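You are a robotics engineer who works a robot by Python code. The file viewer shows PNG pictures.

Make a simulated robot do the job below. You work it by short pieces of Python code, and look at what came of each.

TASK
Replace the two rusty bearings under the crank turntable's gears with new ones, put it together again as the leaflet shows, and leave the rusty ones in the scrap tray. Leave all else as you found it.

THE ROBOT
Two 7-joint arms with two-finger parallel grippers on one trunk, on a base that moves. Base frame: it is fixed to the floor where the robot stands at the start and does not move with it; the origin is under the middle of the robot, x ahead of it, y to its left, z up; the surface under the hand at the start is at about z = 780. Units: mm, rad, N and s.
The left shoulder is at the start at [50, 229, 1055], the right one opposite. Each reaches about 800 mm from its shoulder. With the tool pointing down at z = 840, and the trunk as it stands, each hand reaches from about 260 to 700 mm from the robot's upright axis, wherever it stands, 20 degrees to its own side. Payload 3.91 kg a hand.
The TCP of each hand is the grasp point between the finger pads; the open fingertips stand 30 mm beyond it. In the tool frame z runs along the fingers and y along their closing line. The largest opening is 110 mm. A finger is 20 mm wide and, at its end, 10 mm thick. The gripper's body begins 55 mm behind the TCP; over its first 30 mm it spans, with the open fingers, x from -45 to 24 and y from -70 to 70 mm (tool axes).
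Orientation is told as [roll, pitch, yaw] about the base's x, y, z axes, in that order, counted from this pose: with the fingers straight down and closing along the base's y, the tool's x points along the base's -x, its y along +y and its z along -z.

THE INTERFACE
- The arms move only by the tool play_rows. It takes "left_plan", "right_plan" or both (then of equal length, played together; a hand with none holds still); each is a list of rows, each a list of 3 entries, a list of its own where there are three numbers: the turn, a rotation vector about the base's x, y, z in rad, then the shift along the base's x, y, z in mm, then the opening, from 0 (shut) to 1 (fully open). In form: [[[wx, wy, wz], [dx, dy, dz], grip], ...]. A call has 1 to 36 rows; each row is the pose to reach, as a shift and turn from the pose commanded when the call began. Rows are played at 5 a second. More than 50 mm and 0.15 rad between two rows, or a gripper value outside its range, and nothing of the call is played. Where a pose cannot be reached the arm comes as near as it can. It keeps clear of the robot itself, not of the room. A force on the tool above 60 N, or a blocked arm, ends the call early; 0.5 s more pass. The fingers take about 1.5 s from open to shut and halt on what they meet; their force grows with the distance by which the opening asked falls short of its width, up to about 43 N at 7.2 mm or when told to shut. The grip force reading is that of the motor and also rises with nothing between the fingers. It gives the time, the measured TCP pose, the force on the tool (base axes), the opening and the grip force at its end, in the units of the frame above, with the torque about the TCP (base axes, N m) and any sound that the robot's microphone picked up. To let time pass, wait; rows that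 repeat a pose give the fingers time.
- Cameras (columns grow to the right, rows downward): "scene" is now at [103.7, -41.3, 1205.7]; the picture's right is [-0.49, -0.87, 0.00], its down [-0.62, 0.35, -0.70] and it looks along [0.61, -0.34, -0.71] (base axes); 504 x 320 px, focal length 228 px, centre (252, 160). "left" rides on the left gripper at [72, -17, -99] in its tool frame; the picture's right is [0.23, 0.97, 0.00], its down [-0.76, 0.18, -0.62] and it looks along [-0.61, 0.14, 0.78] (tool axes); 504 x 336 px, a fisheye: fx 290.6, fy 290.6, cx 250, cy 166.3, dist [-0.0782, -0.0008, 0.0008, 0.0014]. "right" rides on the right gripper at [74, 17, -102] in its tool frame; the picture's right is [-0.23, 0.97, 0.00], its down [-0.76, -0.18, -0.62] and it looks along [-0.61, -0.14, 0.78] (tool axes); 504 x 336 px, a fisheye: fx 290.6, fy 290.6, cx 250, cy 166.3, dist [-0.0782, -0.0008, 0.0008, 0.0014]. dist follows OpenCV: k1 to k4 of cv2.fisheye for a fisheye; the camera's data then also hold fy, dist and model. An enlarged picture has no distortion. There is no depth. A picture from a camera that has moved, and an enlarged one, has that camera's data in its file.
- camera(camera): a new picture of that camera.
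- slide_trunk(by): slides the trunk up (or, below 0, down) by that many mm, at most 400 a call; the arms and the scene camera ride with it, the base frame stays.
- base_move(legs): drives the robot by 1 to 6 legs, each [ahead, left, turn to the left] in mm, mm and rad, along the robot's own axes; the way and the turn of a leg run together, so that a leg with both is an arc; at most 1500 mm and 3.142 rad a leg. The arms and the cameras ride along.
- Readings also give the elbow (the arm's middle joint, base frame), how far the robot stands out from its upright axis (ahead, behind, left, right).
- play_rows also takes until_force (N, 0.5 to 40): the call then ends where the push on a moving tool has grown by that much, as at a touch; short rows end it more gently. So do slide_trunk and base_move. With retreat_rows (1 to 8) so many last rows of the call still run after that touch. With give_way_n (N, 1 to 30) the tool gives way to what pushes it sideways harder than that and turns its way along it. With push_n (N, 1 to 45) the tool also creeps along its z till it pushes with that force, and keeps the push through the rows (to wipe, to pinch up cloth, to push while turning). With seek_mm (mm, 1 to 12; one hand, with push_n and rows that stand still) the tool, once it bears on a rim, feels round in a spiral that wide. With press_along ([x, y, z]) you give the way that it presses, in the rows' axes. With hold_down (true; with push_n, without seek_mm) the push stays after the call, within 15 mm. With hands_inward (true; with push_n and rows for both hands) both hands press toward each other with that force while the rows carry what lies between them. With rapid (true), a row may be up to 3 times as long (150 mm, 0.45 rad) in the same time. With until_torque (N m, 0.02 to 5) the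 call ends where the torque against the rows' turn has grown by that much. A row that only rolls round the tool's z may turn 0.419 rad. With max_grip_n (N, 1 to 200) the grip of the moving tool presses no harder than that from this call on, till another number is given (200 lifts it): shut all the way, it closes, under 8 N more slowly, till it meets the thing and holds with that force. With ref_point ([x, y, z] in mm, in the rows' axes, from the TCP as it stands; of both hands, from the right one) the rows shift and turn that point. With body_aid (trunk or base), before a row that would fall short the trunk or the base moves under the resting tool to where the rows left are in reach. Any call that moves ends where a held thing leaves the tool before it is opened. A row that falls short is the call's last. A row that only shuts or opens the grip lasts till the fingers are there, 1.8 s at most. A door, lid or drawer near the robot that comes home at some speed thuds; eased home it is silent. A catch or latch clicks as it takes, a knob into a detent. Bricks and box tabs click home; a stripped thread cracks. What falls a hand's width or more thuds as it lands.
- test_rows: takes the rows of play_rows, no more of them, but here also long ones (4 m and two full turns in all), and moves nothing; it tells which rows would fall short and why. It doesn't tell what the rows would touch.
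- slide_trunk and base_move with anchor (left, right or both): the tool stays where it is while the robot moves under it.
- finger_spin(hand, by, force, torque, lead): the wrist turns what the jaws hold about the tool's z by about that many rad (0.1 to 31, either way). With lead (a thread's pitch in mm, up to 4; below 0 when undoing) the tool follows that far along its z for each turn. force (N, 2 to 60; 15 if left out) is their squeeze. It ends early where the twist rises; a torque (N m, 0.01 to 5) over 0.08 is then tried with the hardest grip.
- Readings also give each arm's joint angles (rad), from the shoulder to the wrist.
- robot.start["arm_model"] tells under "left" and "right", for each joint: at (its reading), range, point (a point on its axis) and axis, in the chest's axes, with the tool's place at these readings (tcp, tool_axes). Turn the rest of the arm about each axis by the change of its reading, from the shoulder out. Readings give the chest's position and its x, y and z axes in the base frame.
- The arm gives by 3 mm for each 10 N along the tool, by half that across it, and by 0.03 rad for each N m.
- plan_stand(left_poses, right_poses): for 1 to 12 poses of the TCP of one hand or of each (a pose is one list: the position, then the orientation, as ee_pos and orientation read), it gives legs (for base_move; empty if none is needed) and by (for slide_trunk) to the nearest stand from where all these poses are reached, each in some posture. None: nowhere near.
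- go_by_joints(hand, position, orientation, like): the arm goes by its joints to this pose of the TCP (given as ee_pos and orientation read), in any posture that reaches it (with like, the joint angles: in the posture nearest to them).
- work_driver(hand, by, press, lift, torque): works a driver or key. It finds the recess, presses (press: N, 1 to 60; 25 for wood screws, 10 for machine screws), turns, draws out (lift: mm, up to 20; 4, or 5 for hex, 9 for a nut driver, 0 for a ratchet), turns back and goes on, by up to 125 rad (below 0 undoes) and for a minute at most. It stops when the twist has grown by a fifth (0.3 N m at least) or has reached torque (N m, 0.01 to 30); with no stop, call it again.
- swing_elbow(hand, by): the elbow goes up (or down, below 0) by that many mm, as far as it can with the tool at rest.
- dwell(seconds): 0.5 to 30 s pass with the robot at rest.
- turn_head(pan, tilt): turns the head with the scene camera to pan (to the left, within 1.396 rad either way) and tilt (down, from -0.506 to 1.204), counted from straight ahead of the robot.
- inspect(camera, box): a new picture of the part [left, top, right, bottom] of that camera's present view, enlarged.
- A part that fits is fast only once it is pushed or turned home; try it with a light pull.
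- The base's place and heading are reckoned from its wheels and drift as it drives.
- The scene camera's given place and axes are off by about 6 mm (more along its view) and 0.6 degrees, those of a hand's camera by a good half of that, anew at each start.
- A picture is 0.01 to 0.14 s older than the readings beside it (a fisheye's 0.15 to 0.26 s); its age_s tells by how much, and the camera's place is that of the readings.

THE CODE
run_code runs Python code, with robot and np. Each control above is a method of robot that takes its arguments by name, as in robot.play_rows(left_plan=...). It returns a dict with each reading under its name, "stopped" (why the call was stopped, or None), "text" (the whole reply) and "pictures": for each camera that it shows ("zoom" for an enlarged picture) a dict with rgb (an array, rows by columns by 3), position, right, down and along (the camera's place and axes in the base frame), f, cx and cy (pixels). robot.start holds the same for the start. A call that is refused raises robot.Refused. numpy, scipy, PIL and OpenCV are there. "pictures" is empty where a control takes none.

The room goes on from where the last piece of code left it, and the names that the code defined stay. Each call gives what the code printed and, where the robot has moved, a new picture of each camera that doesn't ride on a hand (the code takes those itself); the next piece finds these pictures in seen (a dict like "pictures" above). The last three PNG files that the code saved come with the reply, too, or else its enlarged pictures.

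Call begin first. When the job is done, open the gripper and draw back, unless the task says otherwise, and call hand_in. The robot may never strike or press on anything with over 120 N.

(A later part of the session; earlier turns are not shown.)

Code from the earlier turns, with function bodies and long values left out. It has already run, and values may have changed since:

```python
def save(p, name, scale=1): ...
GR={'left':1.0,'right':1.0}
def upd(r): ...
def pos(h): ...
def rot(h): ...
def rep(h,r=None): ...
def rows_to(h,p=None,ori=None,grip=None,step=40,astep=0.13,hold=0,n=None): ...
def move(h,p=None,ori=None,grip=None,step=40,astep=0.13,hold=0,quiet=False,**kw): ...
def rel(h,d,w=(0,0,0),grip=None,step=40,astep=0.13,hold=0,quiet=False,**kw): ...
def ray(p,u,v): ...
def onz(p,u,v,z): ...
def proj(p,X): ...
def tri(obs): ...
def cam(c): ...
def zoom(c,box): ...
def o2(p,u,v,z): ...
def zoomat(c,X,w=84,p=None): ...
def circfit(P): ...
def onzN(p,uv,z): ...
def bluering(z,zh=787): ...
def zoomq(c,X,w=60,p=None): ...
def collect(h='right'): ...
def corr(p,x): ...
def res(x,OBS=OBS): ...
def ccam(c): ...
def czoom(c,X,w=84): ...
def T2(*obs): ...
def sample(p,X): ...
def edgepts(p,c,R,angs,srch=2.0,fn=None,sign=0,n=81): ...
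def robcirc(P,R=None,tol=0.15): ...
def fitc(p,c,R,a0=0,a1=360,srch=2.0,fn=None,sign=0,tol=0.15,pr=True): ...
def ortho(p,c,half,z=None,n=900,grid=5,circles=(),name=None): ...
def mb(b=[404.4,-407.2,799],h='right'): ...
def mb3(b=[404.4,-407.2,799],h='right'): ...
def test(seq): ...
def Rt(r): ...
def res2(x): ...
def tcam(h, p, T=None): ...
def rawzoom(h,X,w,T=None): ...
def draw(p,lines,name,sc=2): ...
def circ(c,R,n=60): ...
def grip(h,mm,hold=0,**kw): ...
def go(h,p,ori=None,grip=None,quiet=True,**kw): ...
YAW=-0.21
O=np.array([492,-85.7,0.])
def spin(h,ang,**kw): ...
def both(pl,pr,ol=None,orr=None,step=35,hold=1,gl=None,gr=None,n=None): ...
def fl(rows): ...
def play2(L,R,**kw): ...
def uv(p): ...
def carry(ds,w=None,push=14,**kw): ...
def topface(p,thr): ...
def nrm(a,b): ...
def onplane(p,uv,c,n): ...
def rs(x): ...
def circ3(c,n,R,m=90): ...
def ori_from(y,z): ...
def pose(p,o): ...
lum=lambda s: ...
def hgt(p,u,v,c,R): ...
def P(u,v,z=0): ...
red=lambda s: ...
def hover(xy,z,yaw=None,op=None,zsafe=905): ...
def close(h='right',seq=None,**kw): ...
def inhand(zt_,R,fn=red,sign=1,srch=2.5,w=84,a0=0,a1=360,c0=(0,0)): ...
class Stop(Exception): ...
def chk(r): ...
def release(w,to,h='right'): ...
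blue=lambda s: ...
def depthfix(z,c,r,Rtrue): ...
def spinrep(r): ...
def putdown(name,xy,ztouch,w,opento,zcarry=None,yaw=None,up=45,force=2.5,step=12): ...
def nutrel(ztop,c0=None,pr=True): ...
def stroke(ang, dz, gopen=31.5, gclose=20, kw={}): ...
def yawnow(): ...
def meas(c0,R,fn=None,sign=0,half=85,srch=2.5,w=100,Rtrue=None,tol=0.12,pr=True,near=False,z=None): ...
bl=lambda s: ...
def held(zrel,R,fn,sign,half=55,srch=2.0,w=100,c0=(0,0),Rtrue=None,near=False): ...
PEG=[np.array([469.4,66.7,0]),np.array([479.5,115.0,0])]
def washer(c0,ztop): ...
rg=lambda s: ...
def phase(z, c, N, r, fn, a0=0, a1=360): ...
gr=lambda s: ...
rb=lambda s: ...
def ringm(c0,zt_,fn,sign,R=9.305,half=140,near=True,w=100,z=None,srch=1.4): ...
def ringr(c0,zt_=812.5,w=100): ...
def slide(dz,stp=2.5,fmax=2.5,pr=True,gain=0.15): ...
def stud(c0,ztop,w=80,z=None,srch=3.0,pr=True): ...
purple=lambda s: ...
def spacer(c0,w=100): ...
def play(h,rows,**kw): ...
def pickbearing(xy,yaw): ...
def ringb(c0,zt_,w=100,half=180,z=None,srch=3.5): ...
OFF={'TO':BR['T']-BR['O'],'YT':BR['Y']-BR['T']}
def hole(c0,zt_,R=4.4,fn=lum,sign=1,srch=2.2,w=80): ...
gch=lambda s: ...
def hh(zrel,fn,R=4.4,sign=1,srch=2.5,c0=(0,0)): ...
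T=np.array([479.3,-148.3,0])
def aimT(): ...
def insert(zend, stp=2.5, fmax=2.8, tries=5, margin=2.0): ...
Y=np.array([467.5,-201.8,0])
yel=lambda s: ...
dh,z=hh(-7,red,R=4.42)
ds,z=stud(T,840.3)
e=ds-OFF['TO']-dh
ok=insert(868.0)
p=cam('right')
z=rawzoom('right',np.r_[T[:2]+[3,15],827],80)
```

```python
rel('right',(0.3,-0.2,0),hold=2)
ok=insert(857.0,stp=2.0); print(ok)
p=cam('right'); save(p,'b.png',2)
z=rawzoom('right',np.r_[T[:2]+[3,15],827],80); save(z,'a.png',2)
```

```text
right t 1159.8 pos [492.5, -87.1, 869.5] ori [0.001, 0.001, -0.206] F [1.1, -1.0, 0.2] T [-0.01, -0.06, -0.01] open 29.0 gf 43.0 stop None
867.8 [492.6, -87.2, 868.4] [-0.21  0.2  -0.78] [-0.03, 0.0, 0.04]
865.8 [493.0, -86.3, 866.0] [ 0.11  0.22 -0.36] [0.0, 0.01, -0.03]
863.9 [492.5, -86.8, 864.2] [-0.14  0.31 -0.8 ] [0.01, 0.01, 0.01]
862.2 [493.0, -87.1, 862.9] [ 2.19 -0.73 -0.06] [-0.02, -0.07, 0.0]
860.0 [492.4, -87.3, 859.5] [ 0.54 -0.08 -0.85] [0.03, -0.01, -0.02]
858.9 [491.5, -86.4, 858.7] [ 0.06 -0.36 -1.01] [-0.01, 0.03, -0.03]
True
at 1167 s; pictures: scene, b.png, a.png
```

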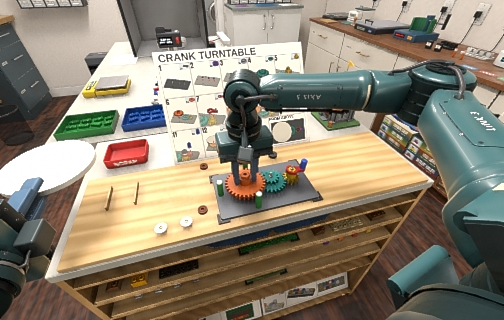

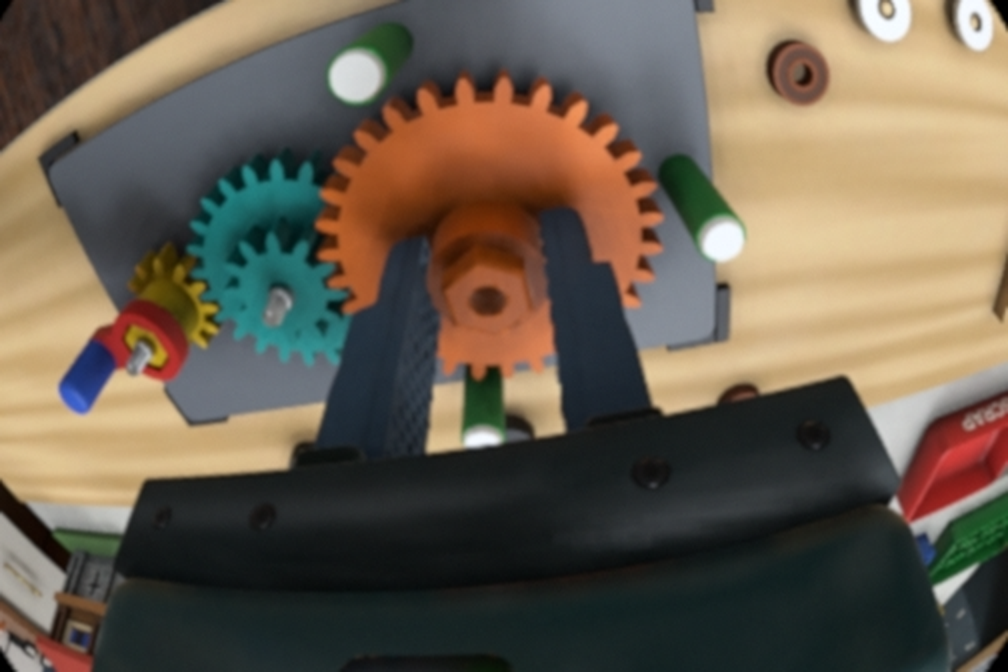

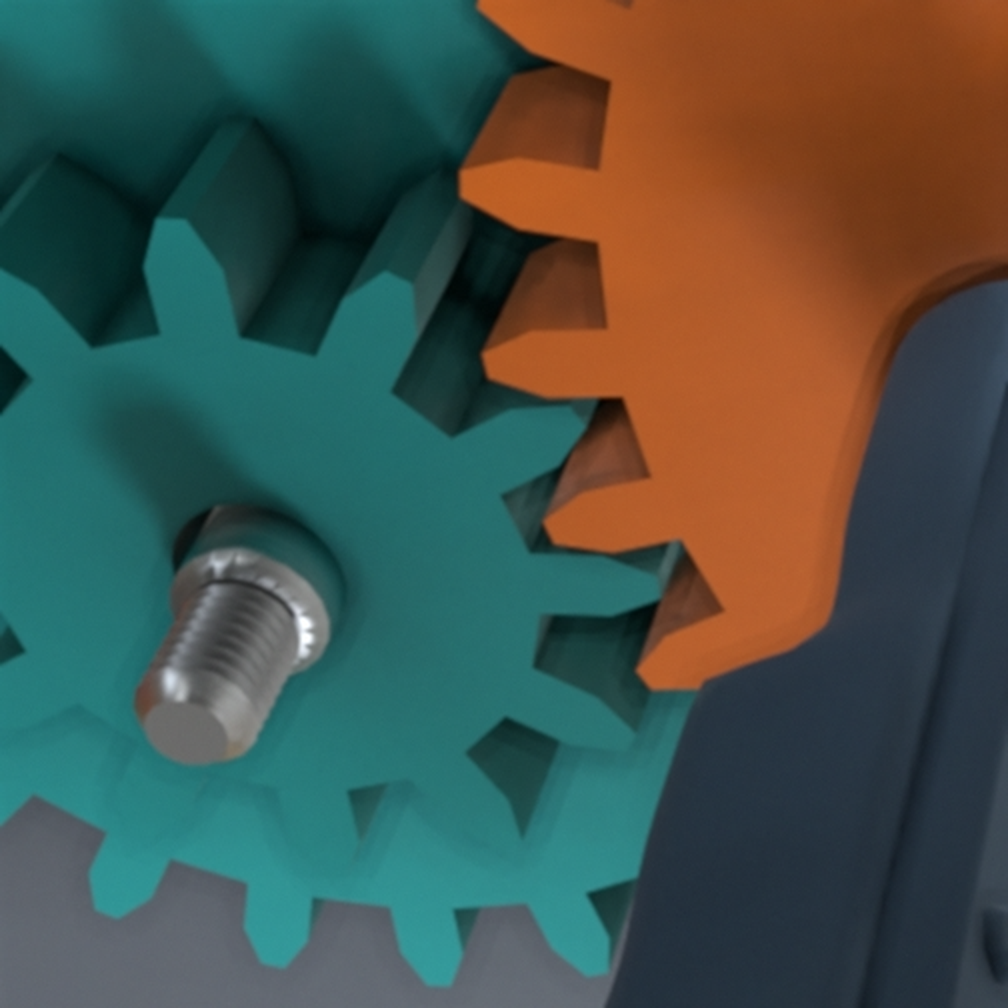

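```python
r=rel('right',(0,0,-6),step=0.6,until_force=6)
print(r['text'][:300])
p=cam('right'); save(p,'b.png',2)
z=rawzoom('right',np.r_[T[:2]+[3,15],827],80); save(z,'a.png',2)
```

```text
right t 1168.9 pos [493.7, -86.5, 856.1] ori [0.002, 0.002, -0.205] F [0.5, -0.7, 1.5] T [-0.01, 0.01, 0.01] open 29.0 gf 42.3 stop stopped in row 9 (right hand): the force on the tool changed by as much as was asked; the commanded pose now lies on the row's line, as far along as the tool got
time: 1168.9
left_ee_pos: [500.0, 260.2, 953.1]
left_orientation: [1.575, -0.003, -1.78]
left_ft_force: [0.3, 0.6, -1.3]
left_wrist_torque: [0.02, 0.08, -0.03]
left_opening: 9.2
left_grasp_force: 43.2
left_joint angles: [1.065, 1.004, -1.491, 2.443, -0.45, -1.223, 0.021]
left_elbow: [256.2, 597.4, 9
at 1169 s; pictures: scene, b.png, a.png
```

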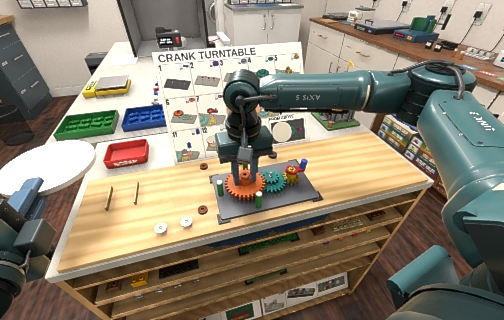

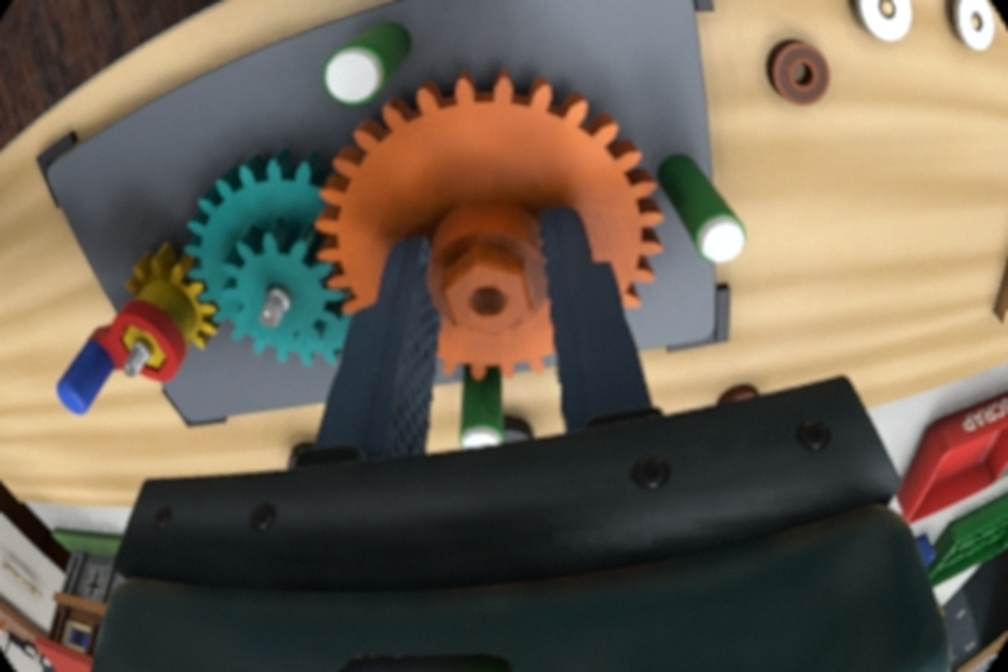

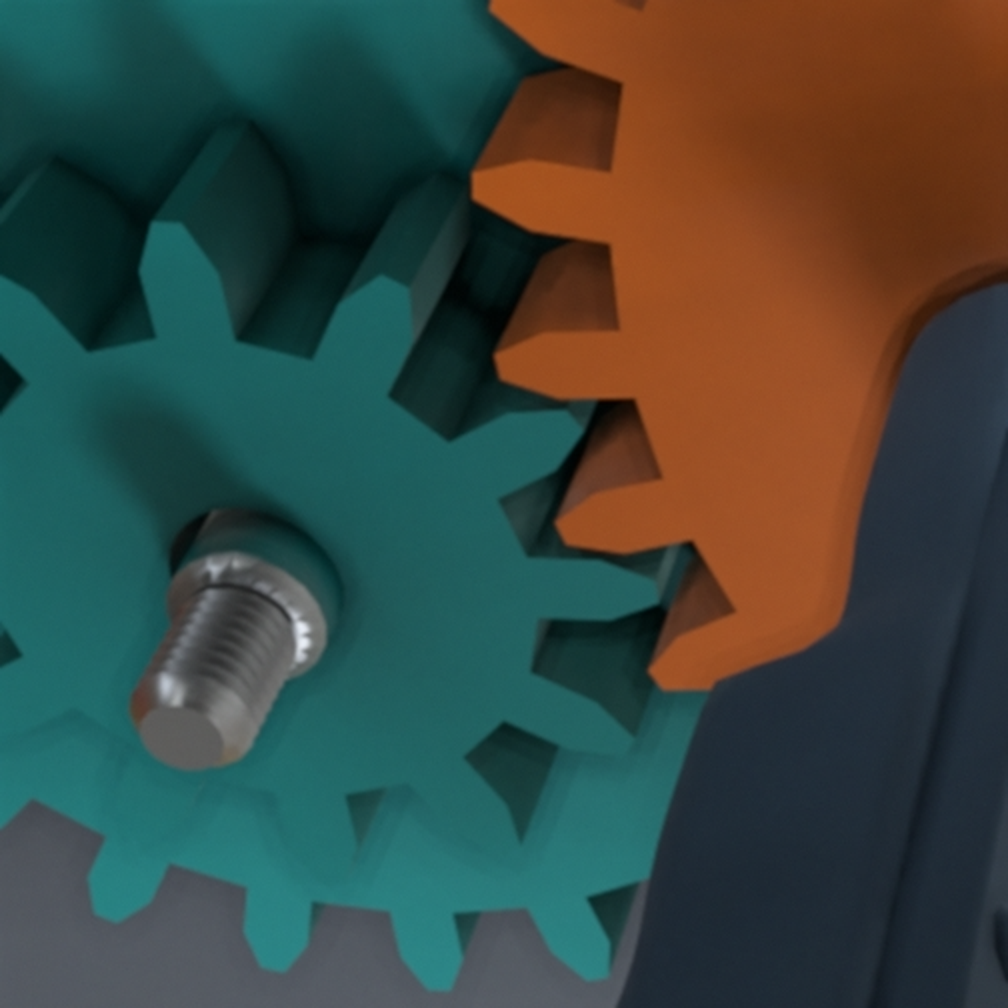

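```python
release(30,44)
rel('right',(0,0,50),step=10,hold=2)
p=cam('right'); save(p,'b.png',2)
z=rawzoom('right',np.r_[T[:2]+[3,25],827],100); save(z,'a.png',2)
d,z=hole(O,850.3); 
z=zoomat('scene',np.r_[T[:2]+[3,25],827],84); save(z,'c.png',2)
```

```text
right t 1170.6 pos [493.7, -86.5, 856.0] ori [0.002, 0.002, -0.205] F [0.0, -0.5, 0.3] T [-0.01, 0.0, -0.02] open 44.4 gf 0.0 stop None
right t 1172.1 pos [494.4, -87.1, 907.5] ori [0.002, 0.002, -0.205] F [-0.4, -0.4, -0.4] T [0.01, 0.03, -0.03] open 44.4 gf 0.0 stop None
circle [494.   -85.94] z 850.3 R 4.43 e 0.037 92 / 180
   X [494.   -85.94 850.3 ] rel [ -1.26   0.2  -56.64]
at 1172 s; pictures: scene, b.png, a.png, c.png
```

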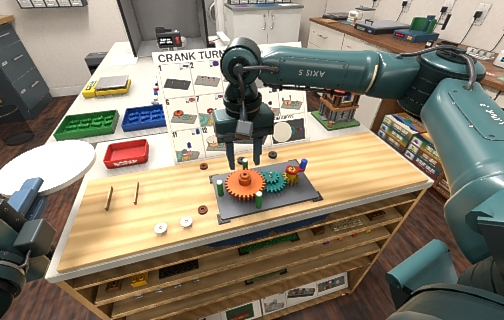

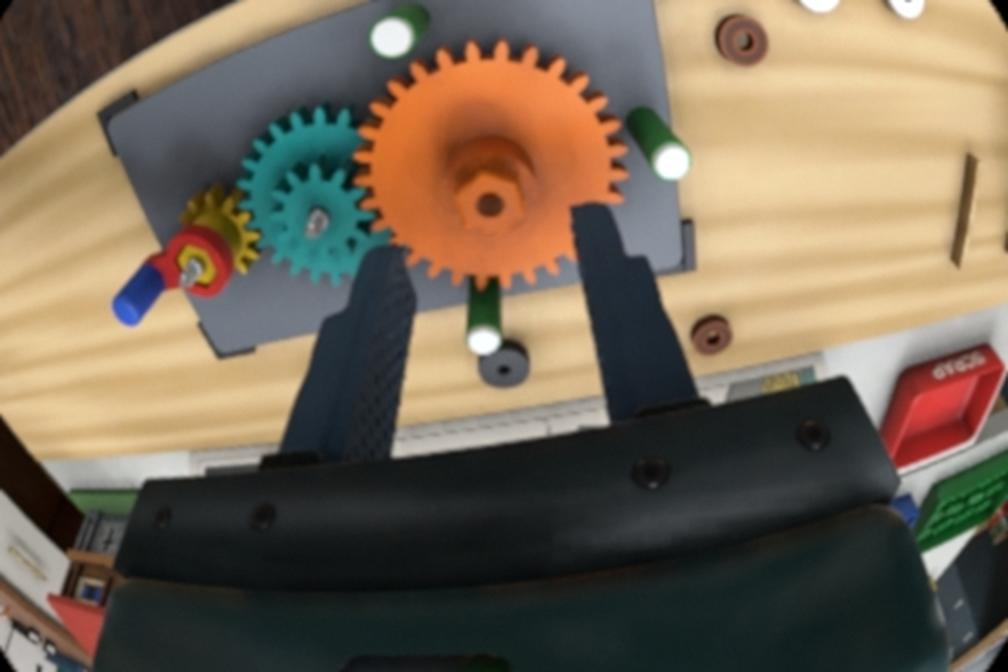

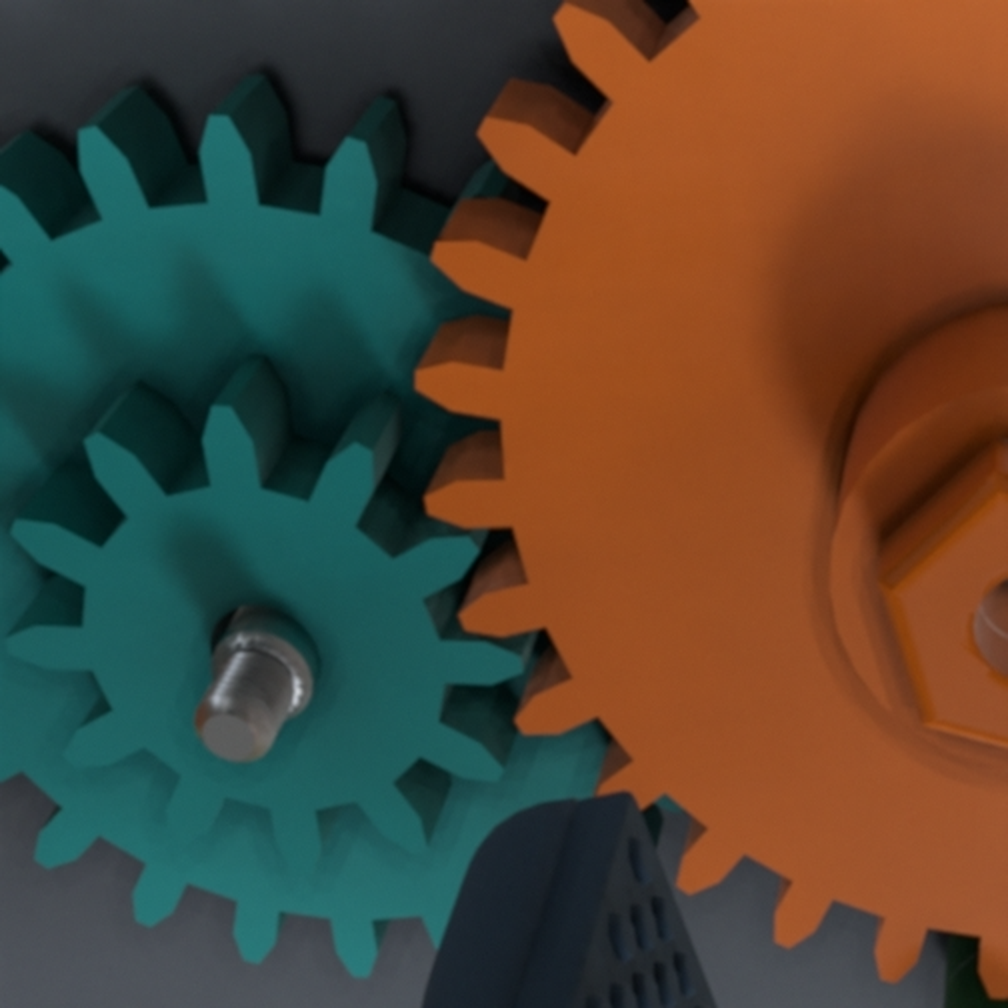

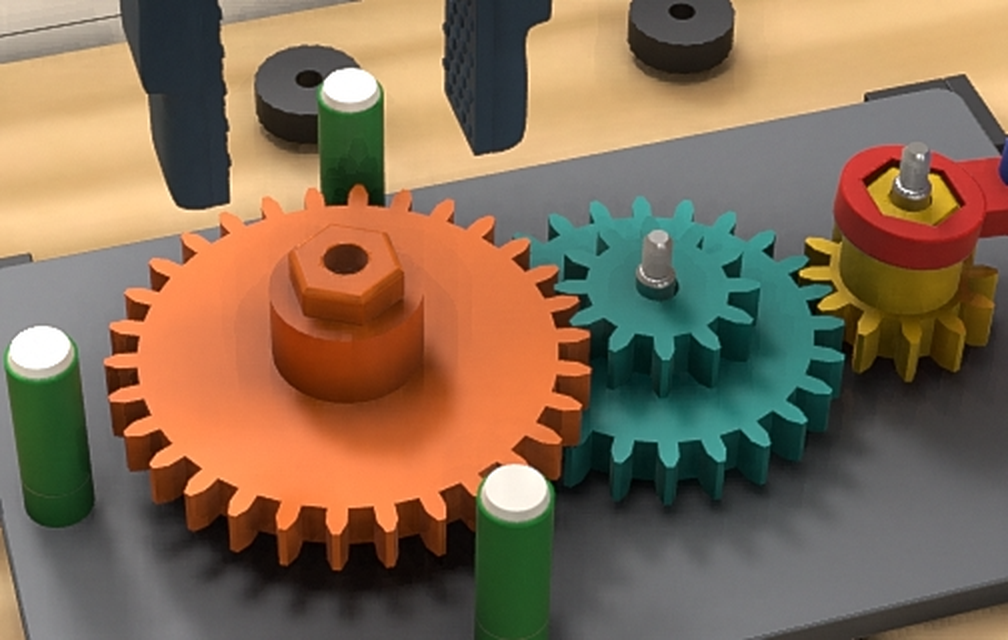

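```python
hover(PEG[1],862,YAW,op=40)
d,z=washer(PEG[1],803.2)
save(z,'a.png',2)
p=cam('right'); save(p,'b.png',2)
```

```text
right t 1176.1 pos [479.6, 114.7, 862.6] ori [0.003, 0.0, -0.212] F [-0.7, -0.3, 0.6] T [0.0, 0.01, -0.01] open 40.4 gf 0.0 stop None
washer [478.58 116.83 803.2 ] R 12.14 n 60 rel [ -2.59   0.97 -59.6 ]
at 1176 s; pictures: scene, a.png, b.png
```

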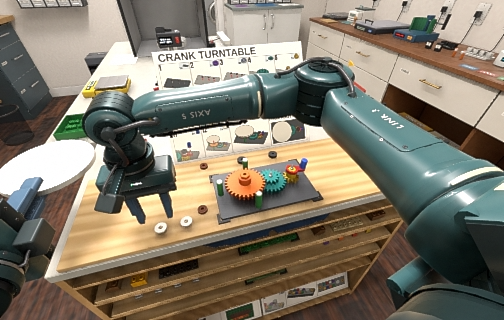

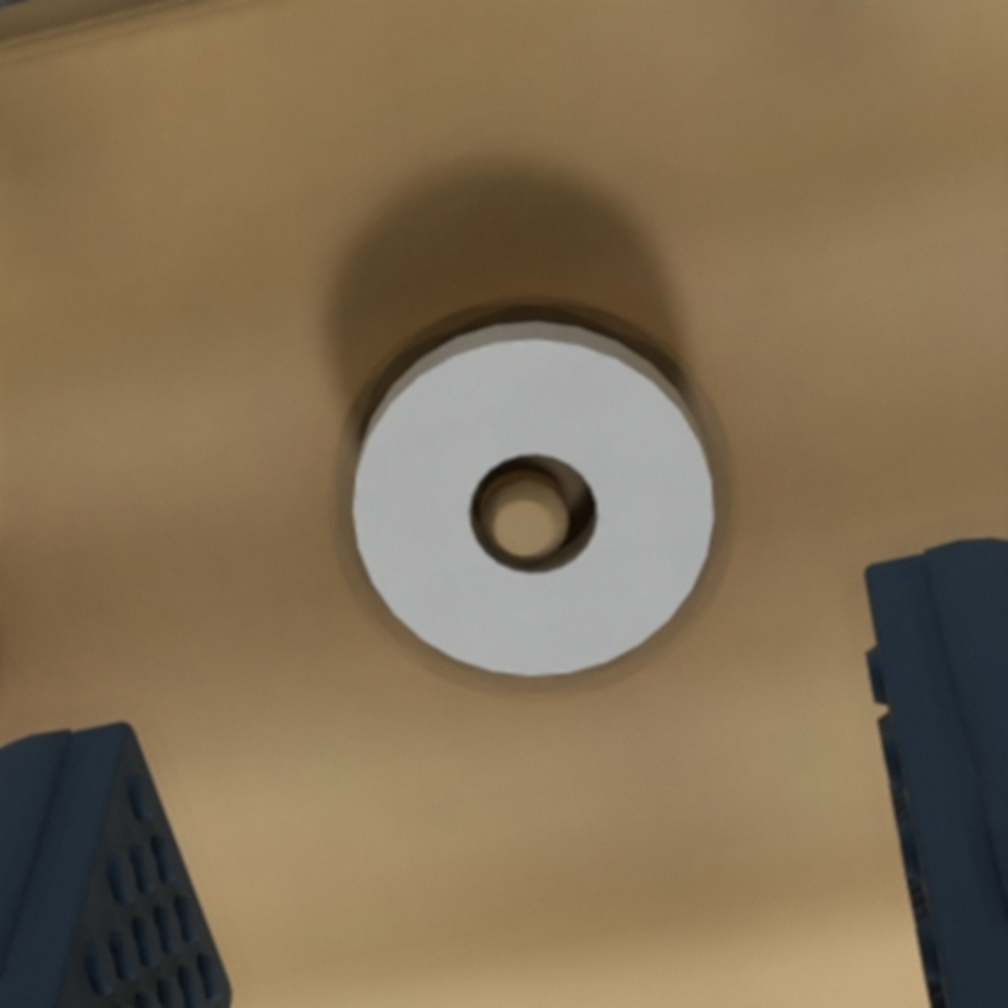

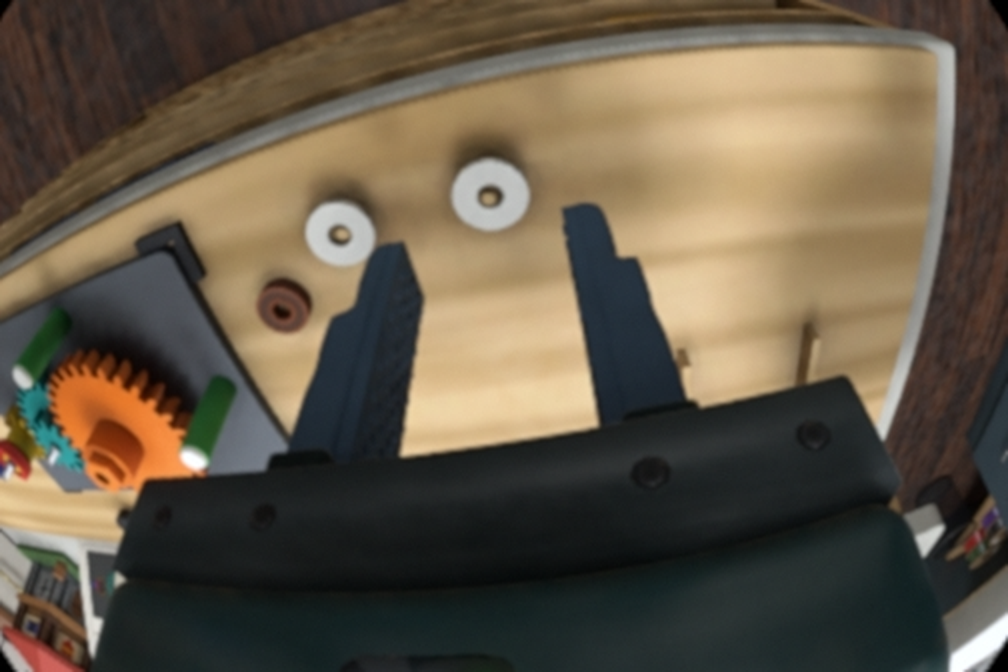

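```python
rel('right',(-2.3,1.0,-26),step=8,grip=34/110,hold=2)
d,z=washer(z['c'],803.2)
save(z,'a.png',2)
d2,z2=meas(z['c'],4.23,lum,1,half=180,srch=1.0,z=z,tol=0.1)
```

```text
right t 1177.5 pos [478.5, 115.9, 836.5] ori [0.003, 0.0, -0.212] F [0.8, 0.1, 0.3] T [-0.01, 0.04, 0.01] open 33.4 gf 0.1 stop None
washer [478.69 116.77 803.2 ] R 11.94 n 60 rel [ -0.98  -0.23 -33.66]
circle [478.78 116.77] z 803.2 R 4.23 e 0.023 180 / 180
   X [478.78 116.77 803.2 ] rel [ -0.89  -0.23 -33.66]
at 1178 s; pictures: scene, a.png
```

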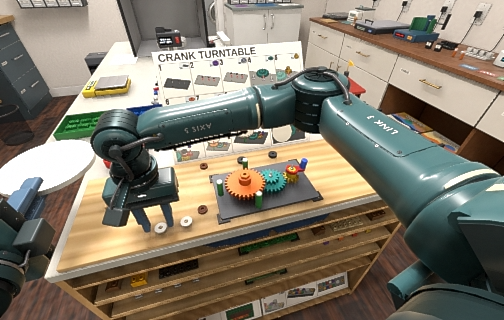

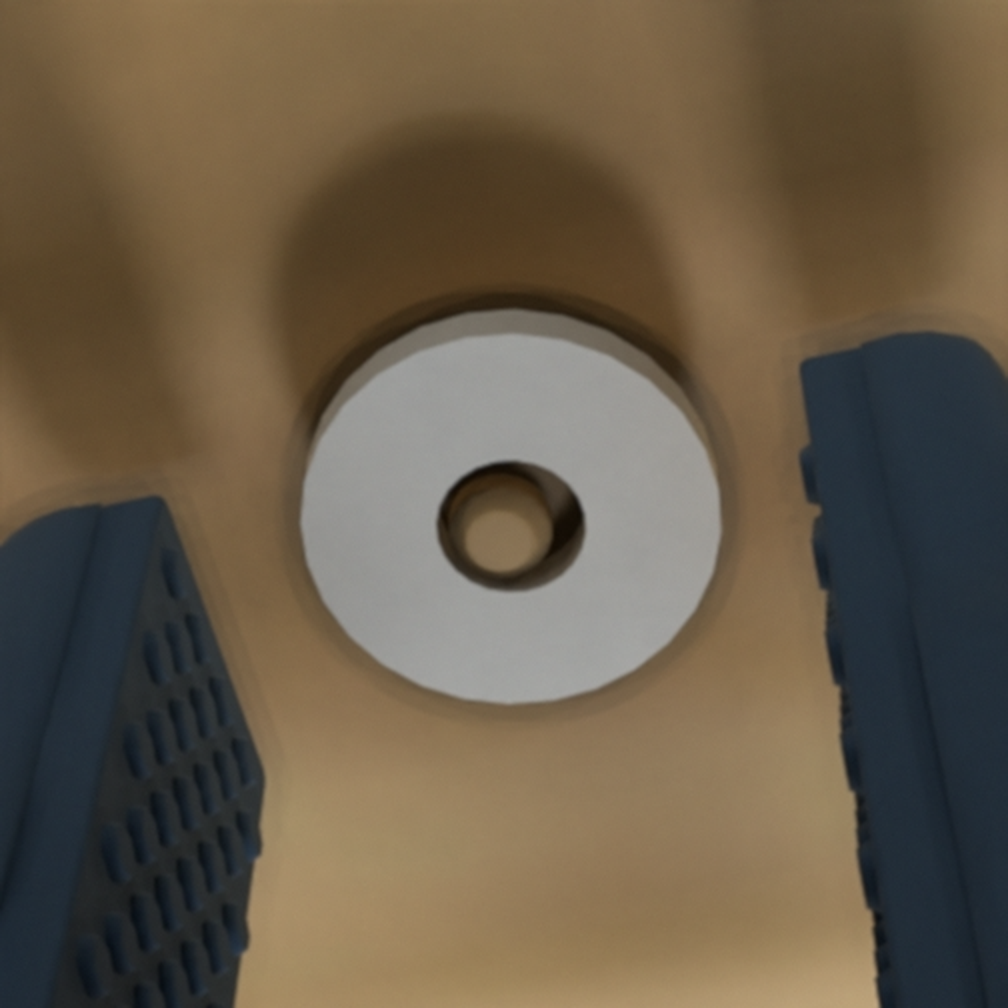

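```python
rel('right',(-0.4,-0.2,-7.0),step=3,hold=2)
d2,z2=meas(z['c'],4.23,lum,1,half=180,srch=1.5,tol=0.1,w=80)
Pn=edgepts(z2,z2['c'],12,np.radians(np.r_[np.arange(-60,40,2.),np.arange(130,210,2.)]),1.0,fn=lum,sign=-1)
cc,r_,e,inl=robcirc(Pn,12,0.1); print(cc,r_,e,inl.sum())
save(z2,'a.png',2)
```

```text
right t 1178.6 pos [478.2, 115.6, 830.5] ori [0.003, 0.0, -0.212] F [0.0, -0.6, 0.2] T [0.01, 0.03, 0.01] open 33.4 gf 0.0 stop None
circle [479.72 116.77] z 803.2 R 4.28 e 0.018 180 / 180
   X [479.72 116.77 803.2 ] rel [  0.5    0.56 -26.9 ]
[479.71 116.75] 12.089355817820785 0.028303886122719987 85
at 1179 s; pictures: scene, a.png
```

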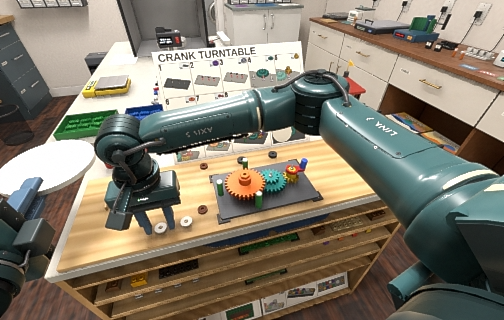

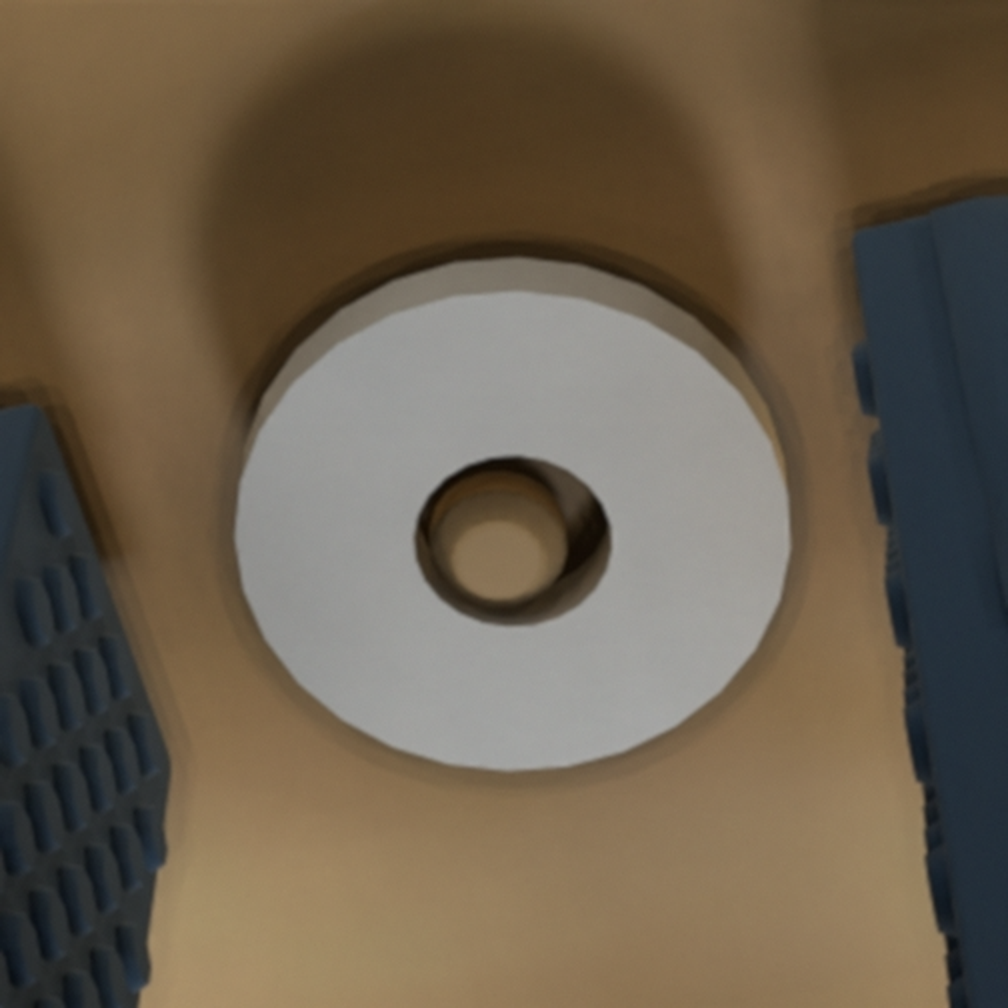

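```python
close('right',seq=[29,27,25,23])
rel('right',(0,0,12),step=2.5,hold=2)
dh,z=hh(-26.5,lum,R=4.23); save(z,'a.png',2)
```

```text
right t 1180.8 pos [478.3, 115.6, 830.3] ori [0.003, 0.0, -0.212] F [-0.3, 1.0, 0.0] T [0.0, -0.02, -0.03] open 22.6 gf 43.3 stop None
   mean [-0.04, -0.02, 0.2]
right t 1182.3 pos [478.3, 115.1, 842.5] ori [0.003, 0.0, -0.212] F [-0.4, 0.9, -0.8] T [-0.02, 0.01, 0.0] open 22.6 gf 43.7 stop None
circle [ 0.16 -0.26] z -26.5 R 4.29 e 0.019 180 / 180
   X [ -0.87   0.25 -24.64] rel [ -0.87   0.25 -24.64]
at 1182 s; pictures: scene, a.png
```

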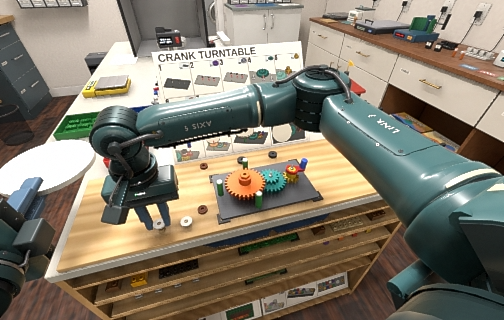

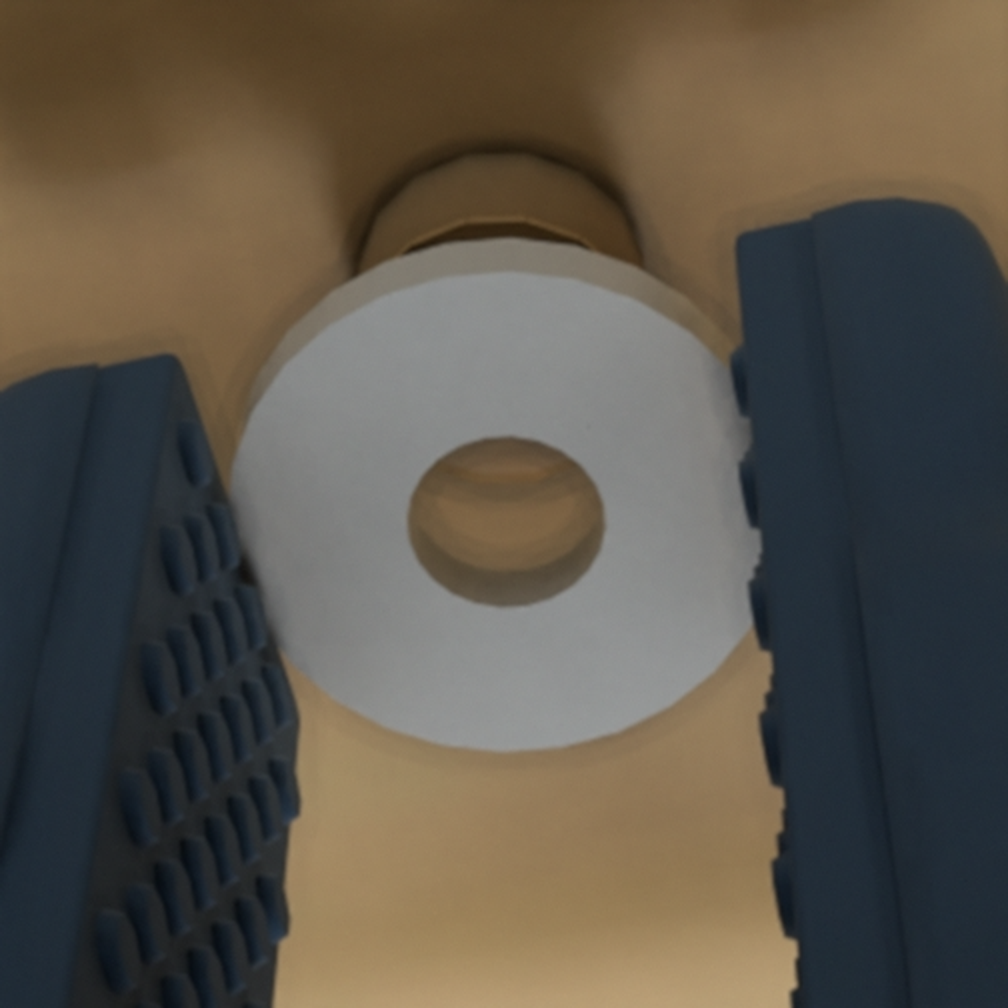

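```python
def wheld(zr=-26.0):
    z=rawzoom('right',np.array([0,0,zr]),80,T=np.zeros(3))
    c,r_=fitc(z,np.array([0,0,zr]),4.25,srch=2.5,fn=lum,sign=1,pr=False,tol=0.1)
    yw=np.degrees(yawnow())
    Pn=edgepts(z,c,12,np.radians(yw+np.r_[np.arange(-55,40,2.),np.arange(130,210,2.)]),1.0,fn=lambda s:s.min(1),sign=-1)
    cc,R_,e,inl=robcirc(Pn,12,0.1)
    X=depthfix(z,c,R_,12.0); print('held washer',c,'r %.3f R %.3f n %d'%(r_,R_,inl.sum()),'dc',cc-c[:2],'X',X)
    return X,z
dh,z=wheld()
rel('right',(0,0,50),step=10,quiet=True)
move('right',[T[0]+1,T[1]-1,893],[0,0,YAW],step=20,quiet=True)
go('right',[T[0]+1,T[1]-1,884],[0,0,YAW])
dh,z=wheld(); save(z,'a.png',2)
p=cam('right'); save(p,'b.png',2)
```

```text
held washer [ -0.12  -0.12 -26.  ] r 4.278 R 12.039 n 88 dc [ 0.01 -0.01] X [ -0.35  -0.   -25.58]
held washer [ -0.13  -0.12 -26.  ] r 4.277 R 12.042 n 87 dc [ 0.   -0.02] X [ -0.38   0.   -25.54]
at 1188 s; pictures: scene, a.png, b.png
```

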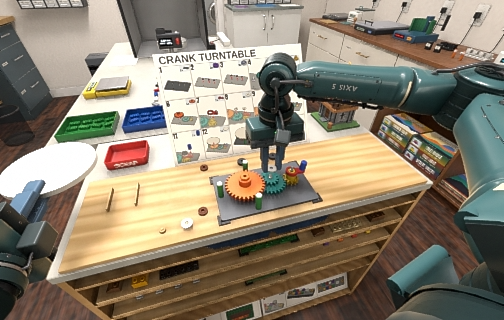

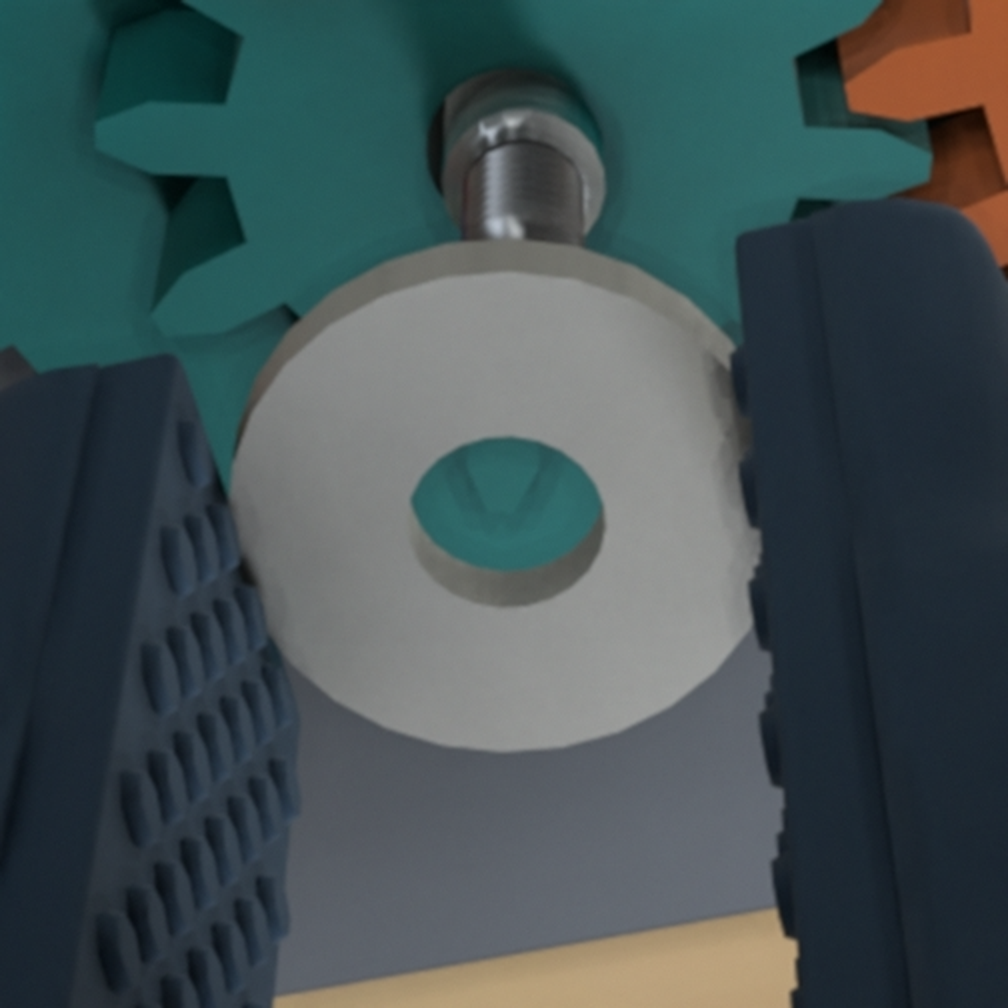

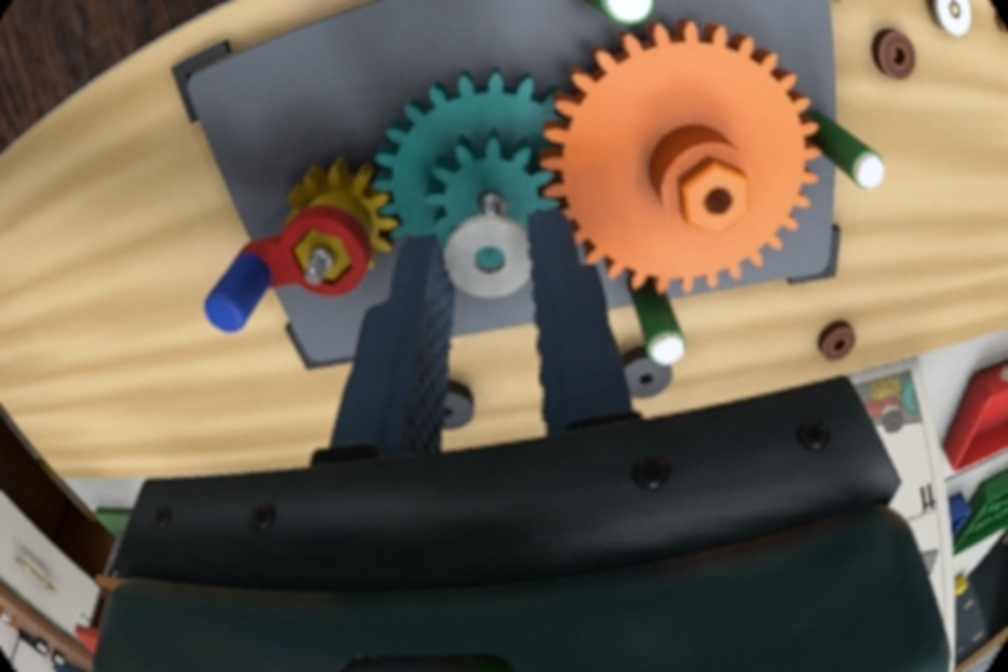

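```python
def locT():
    dO,zO=hole(O+np.array([1,-0.5,0])[:len(O)],850.3)
    dY,zY=stud(Y,850.0)
    cp=zO['position']-zO['tcp']
    L0=np.linalg.norm((OFF['TO']+OFF['YT'])[:2]); L=np.linalg.norm((dY-dO)[:2]); s=L0/L
    dO2=cp+(dO-cp)*s; dY2=cp+(dY-cp)*s
    a=dO2[:2]+OFF['TO'][:2]; b=dY2[:2]-OFF['YT'][:2]
    print('scale',s,'dO',dO2,'dY',dY2,'T via O',a,'via Y',b,'raw via O',dO[:2]+OFF['TO'][:2],'raw via Y',dY[:2]-OFF['YT'][:2])
    return np.r_[(a+b)/2,dY2[2]-9.7]
dT=locT(); print('err',dT[:2]-dh[:2],dT[2], pos('right'))
```

```text
circle [493.29 -84.45] z 850.3 R 4.42 e 0.025 179 / 180
   X [493.29 -84.45 850.3 ] rel [ 12.18  64.39 -34.37]
stud [ 468.38 -201.67  850.  ] R 2.03 sc 18.9 rel [-12.73 -52.84 -34.67]
scale 0.9905897649942098 dO [ 11.38  64.11 -33.06] dY [-13.29 -52.01 -33.36] T via O [-1.86  1.32] via Y [-1.29  1.2 ] raw via O [-1.06  1.6 ] raw via Y [-0.72  0.37]
err [-1.19  1.26] -43.05738703428854 [ 480.5 -149.7  884.9]
at 1188 s; pictures: 1552_zoom.png, 1554_zoom.png
```

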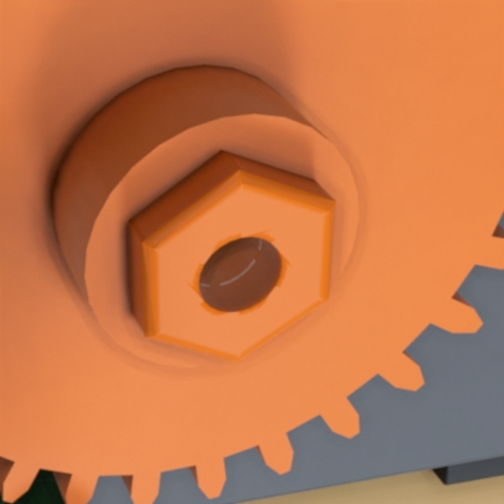

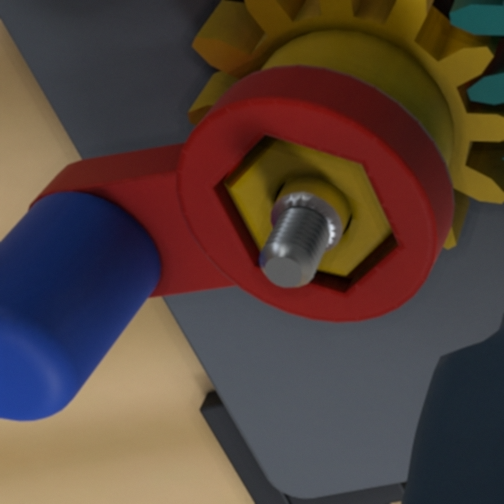

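```python
rel('right',(-1.0,1.1,-12),step=4,hold=2)
dT=locT(); print('err',dT[:2]-dh[:2],dT[2], pos('right'))
dh,z=wheld(); save(z,'a.png',2)
```

```text
right t 1189.3 pos [479.4, -149.2, 871.7] ori [0.003, 0.001, -0.206] F [-0.3, 0.6, -0.2] T [0.0, 0.01, 0.03] open 22.6 gf 43.1 stop None
circle [492.84 -85.44] z 850.3 R 4.39 e 0.029 179 / 180
   X [492.84 -85.44 850.3 ] rel [ 12.78  62.94 -21.62]
stud [ 468.05 -201.78  850.  ] R 2.02 sc 18.3 rel [-12.01 -53.4  -21.92]
scale 0.9980727835474515 dO [ 12.62  62.88 -21.37] dY [-12.13 -53.23 -21.67] T via O [-0.62  0.1 ] via Y [-0.12 -0.01] raw via O [-0.46  0.15] raw via Y [-0.01 -0.18]
err [0.01 0.04] -31.374029247014487 [ 479.4 -149.2  871.7]
held washer [ -0.13  -0.12 -26.  ] r 4.275 R 12.045 n 88 dc [ 0.01 -0.01] X [ -0.4    0.01 -25.51]
at 1189 s; pictures: scene, a.png
```

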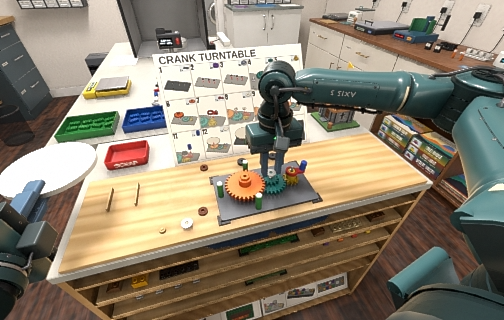

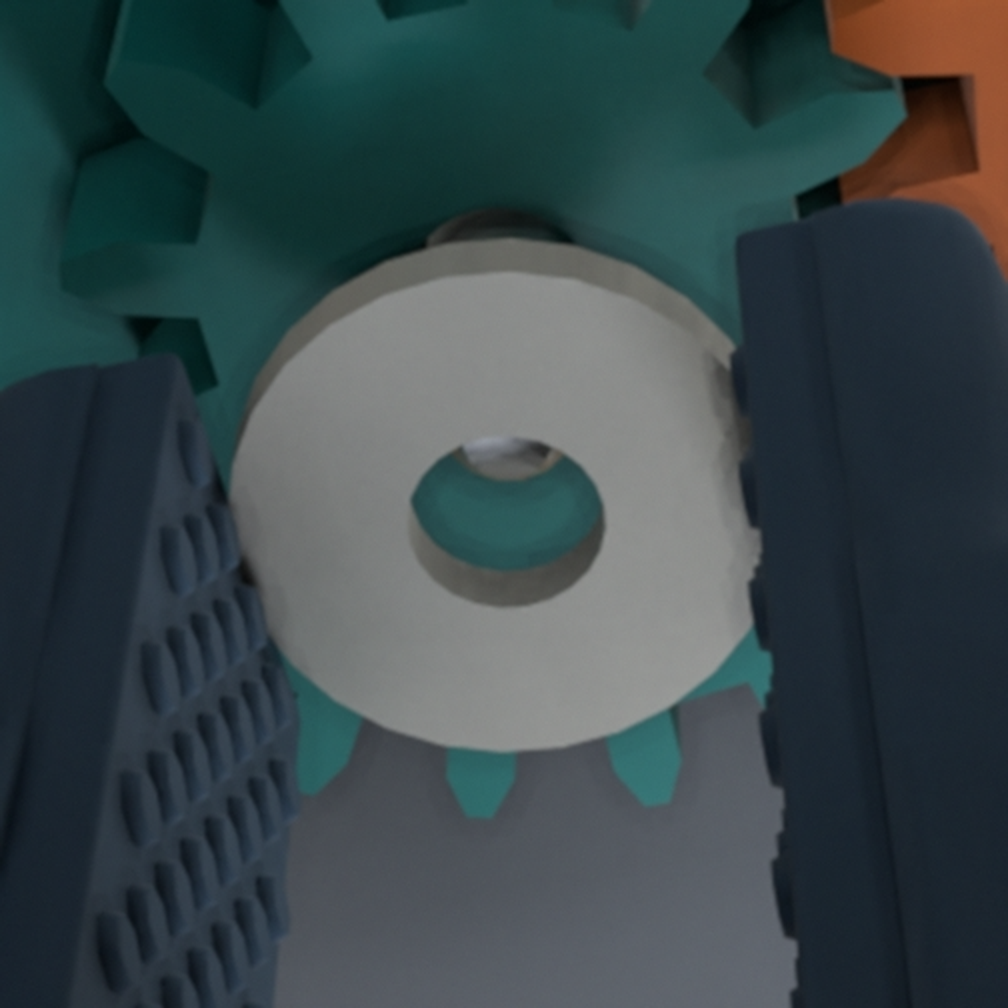

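```python
ok=insert(859.5,stp=3.5); print(ok)
dT=locT(); print('err',dT[:2]-dh[:2],dT[2], pos('right'))
dh,z=wheld(); save(z,'a.png',2)
```

```text
868.4 [478.4, -148.9, 869.0] [ 0.16 -0.12  0.1 ] [0.0, 0.0, -0.03]
864.7 [478.9, -148.1, 864.1] [-0.09 -0.18 -0.02] [0.0, -0.03, 0.01]
861.6 [478.8, -148.7, 861.9] [-0.21 -0.27 -0.27] [0.01, -0.02, 0.01]
True
circle [493.37 -85.71] z 850.3 R 4.41 e 0.027 180 / 180
   X [493.37 -85.71 850.3 ] rel [ 13.46  62.45 -11.84]
stud [ 468.48 -202.8   850.  ] R 2.03 sc 20.3 rel [-11.43 -54.64 -12.14]
scale 0.9917010499704291 dO [ 12.75  62.23 -10.88] dY [-11.94 -53.89 -11.18] T via O [-0.49 -0.56] via Y [ 0.07 -0.68] raw via O [ 0.23 -0.33] raw via Y [ 0.57 -1.42]
err [ 0.19 -0.63] -20.876103228304483 [ 478.8 -148.7  861.9]
held washer [ -0.18  -0.12 -26.  ] r 4.276 R 12.035 n 87 dc [ 0.01 -0.01] X [ -0.4   -0.02 -25.62]
at 1194 s; pictures: scene, a.png
```

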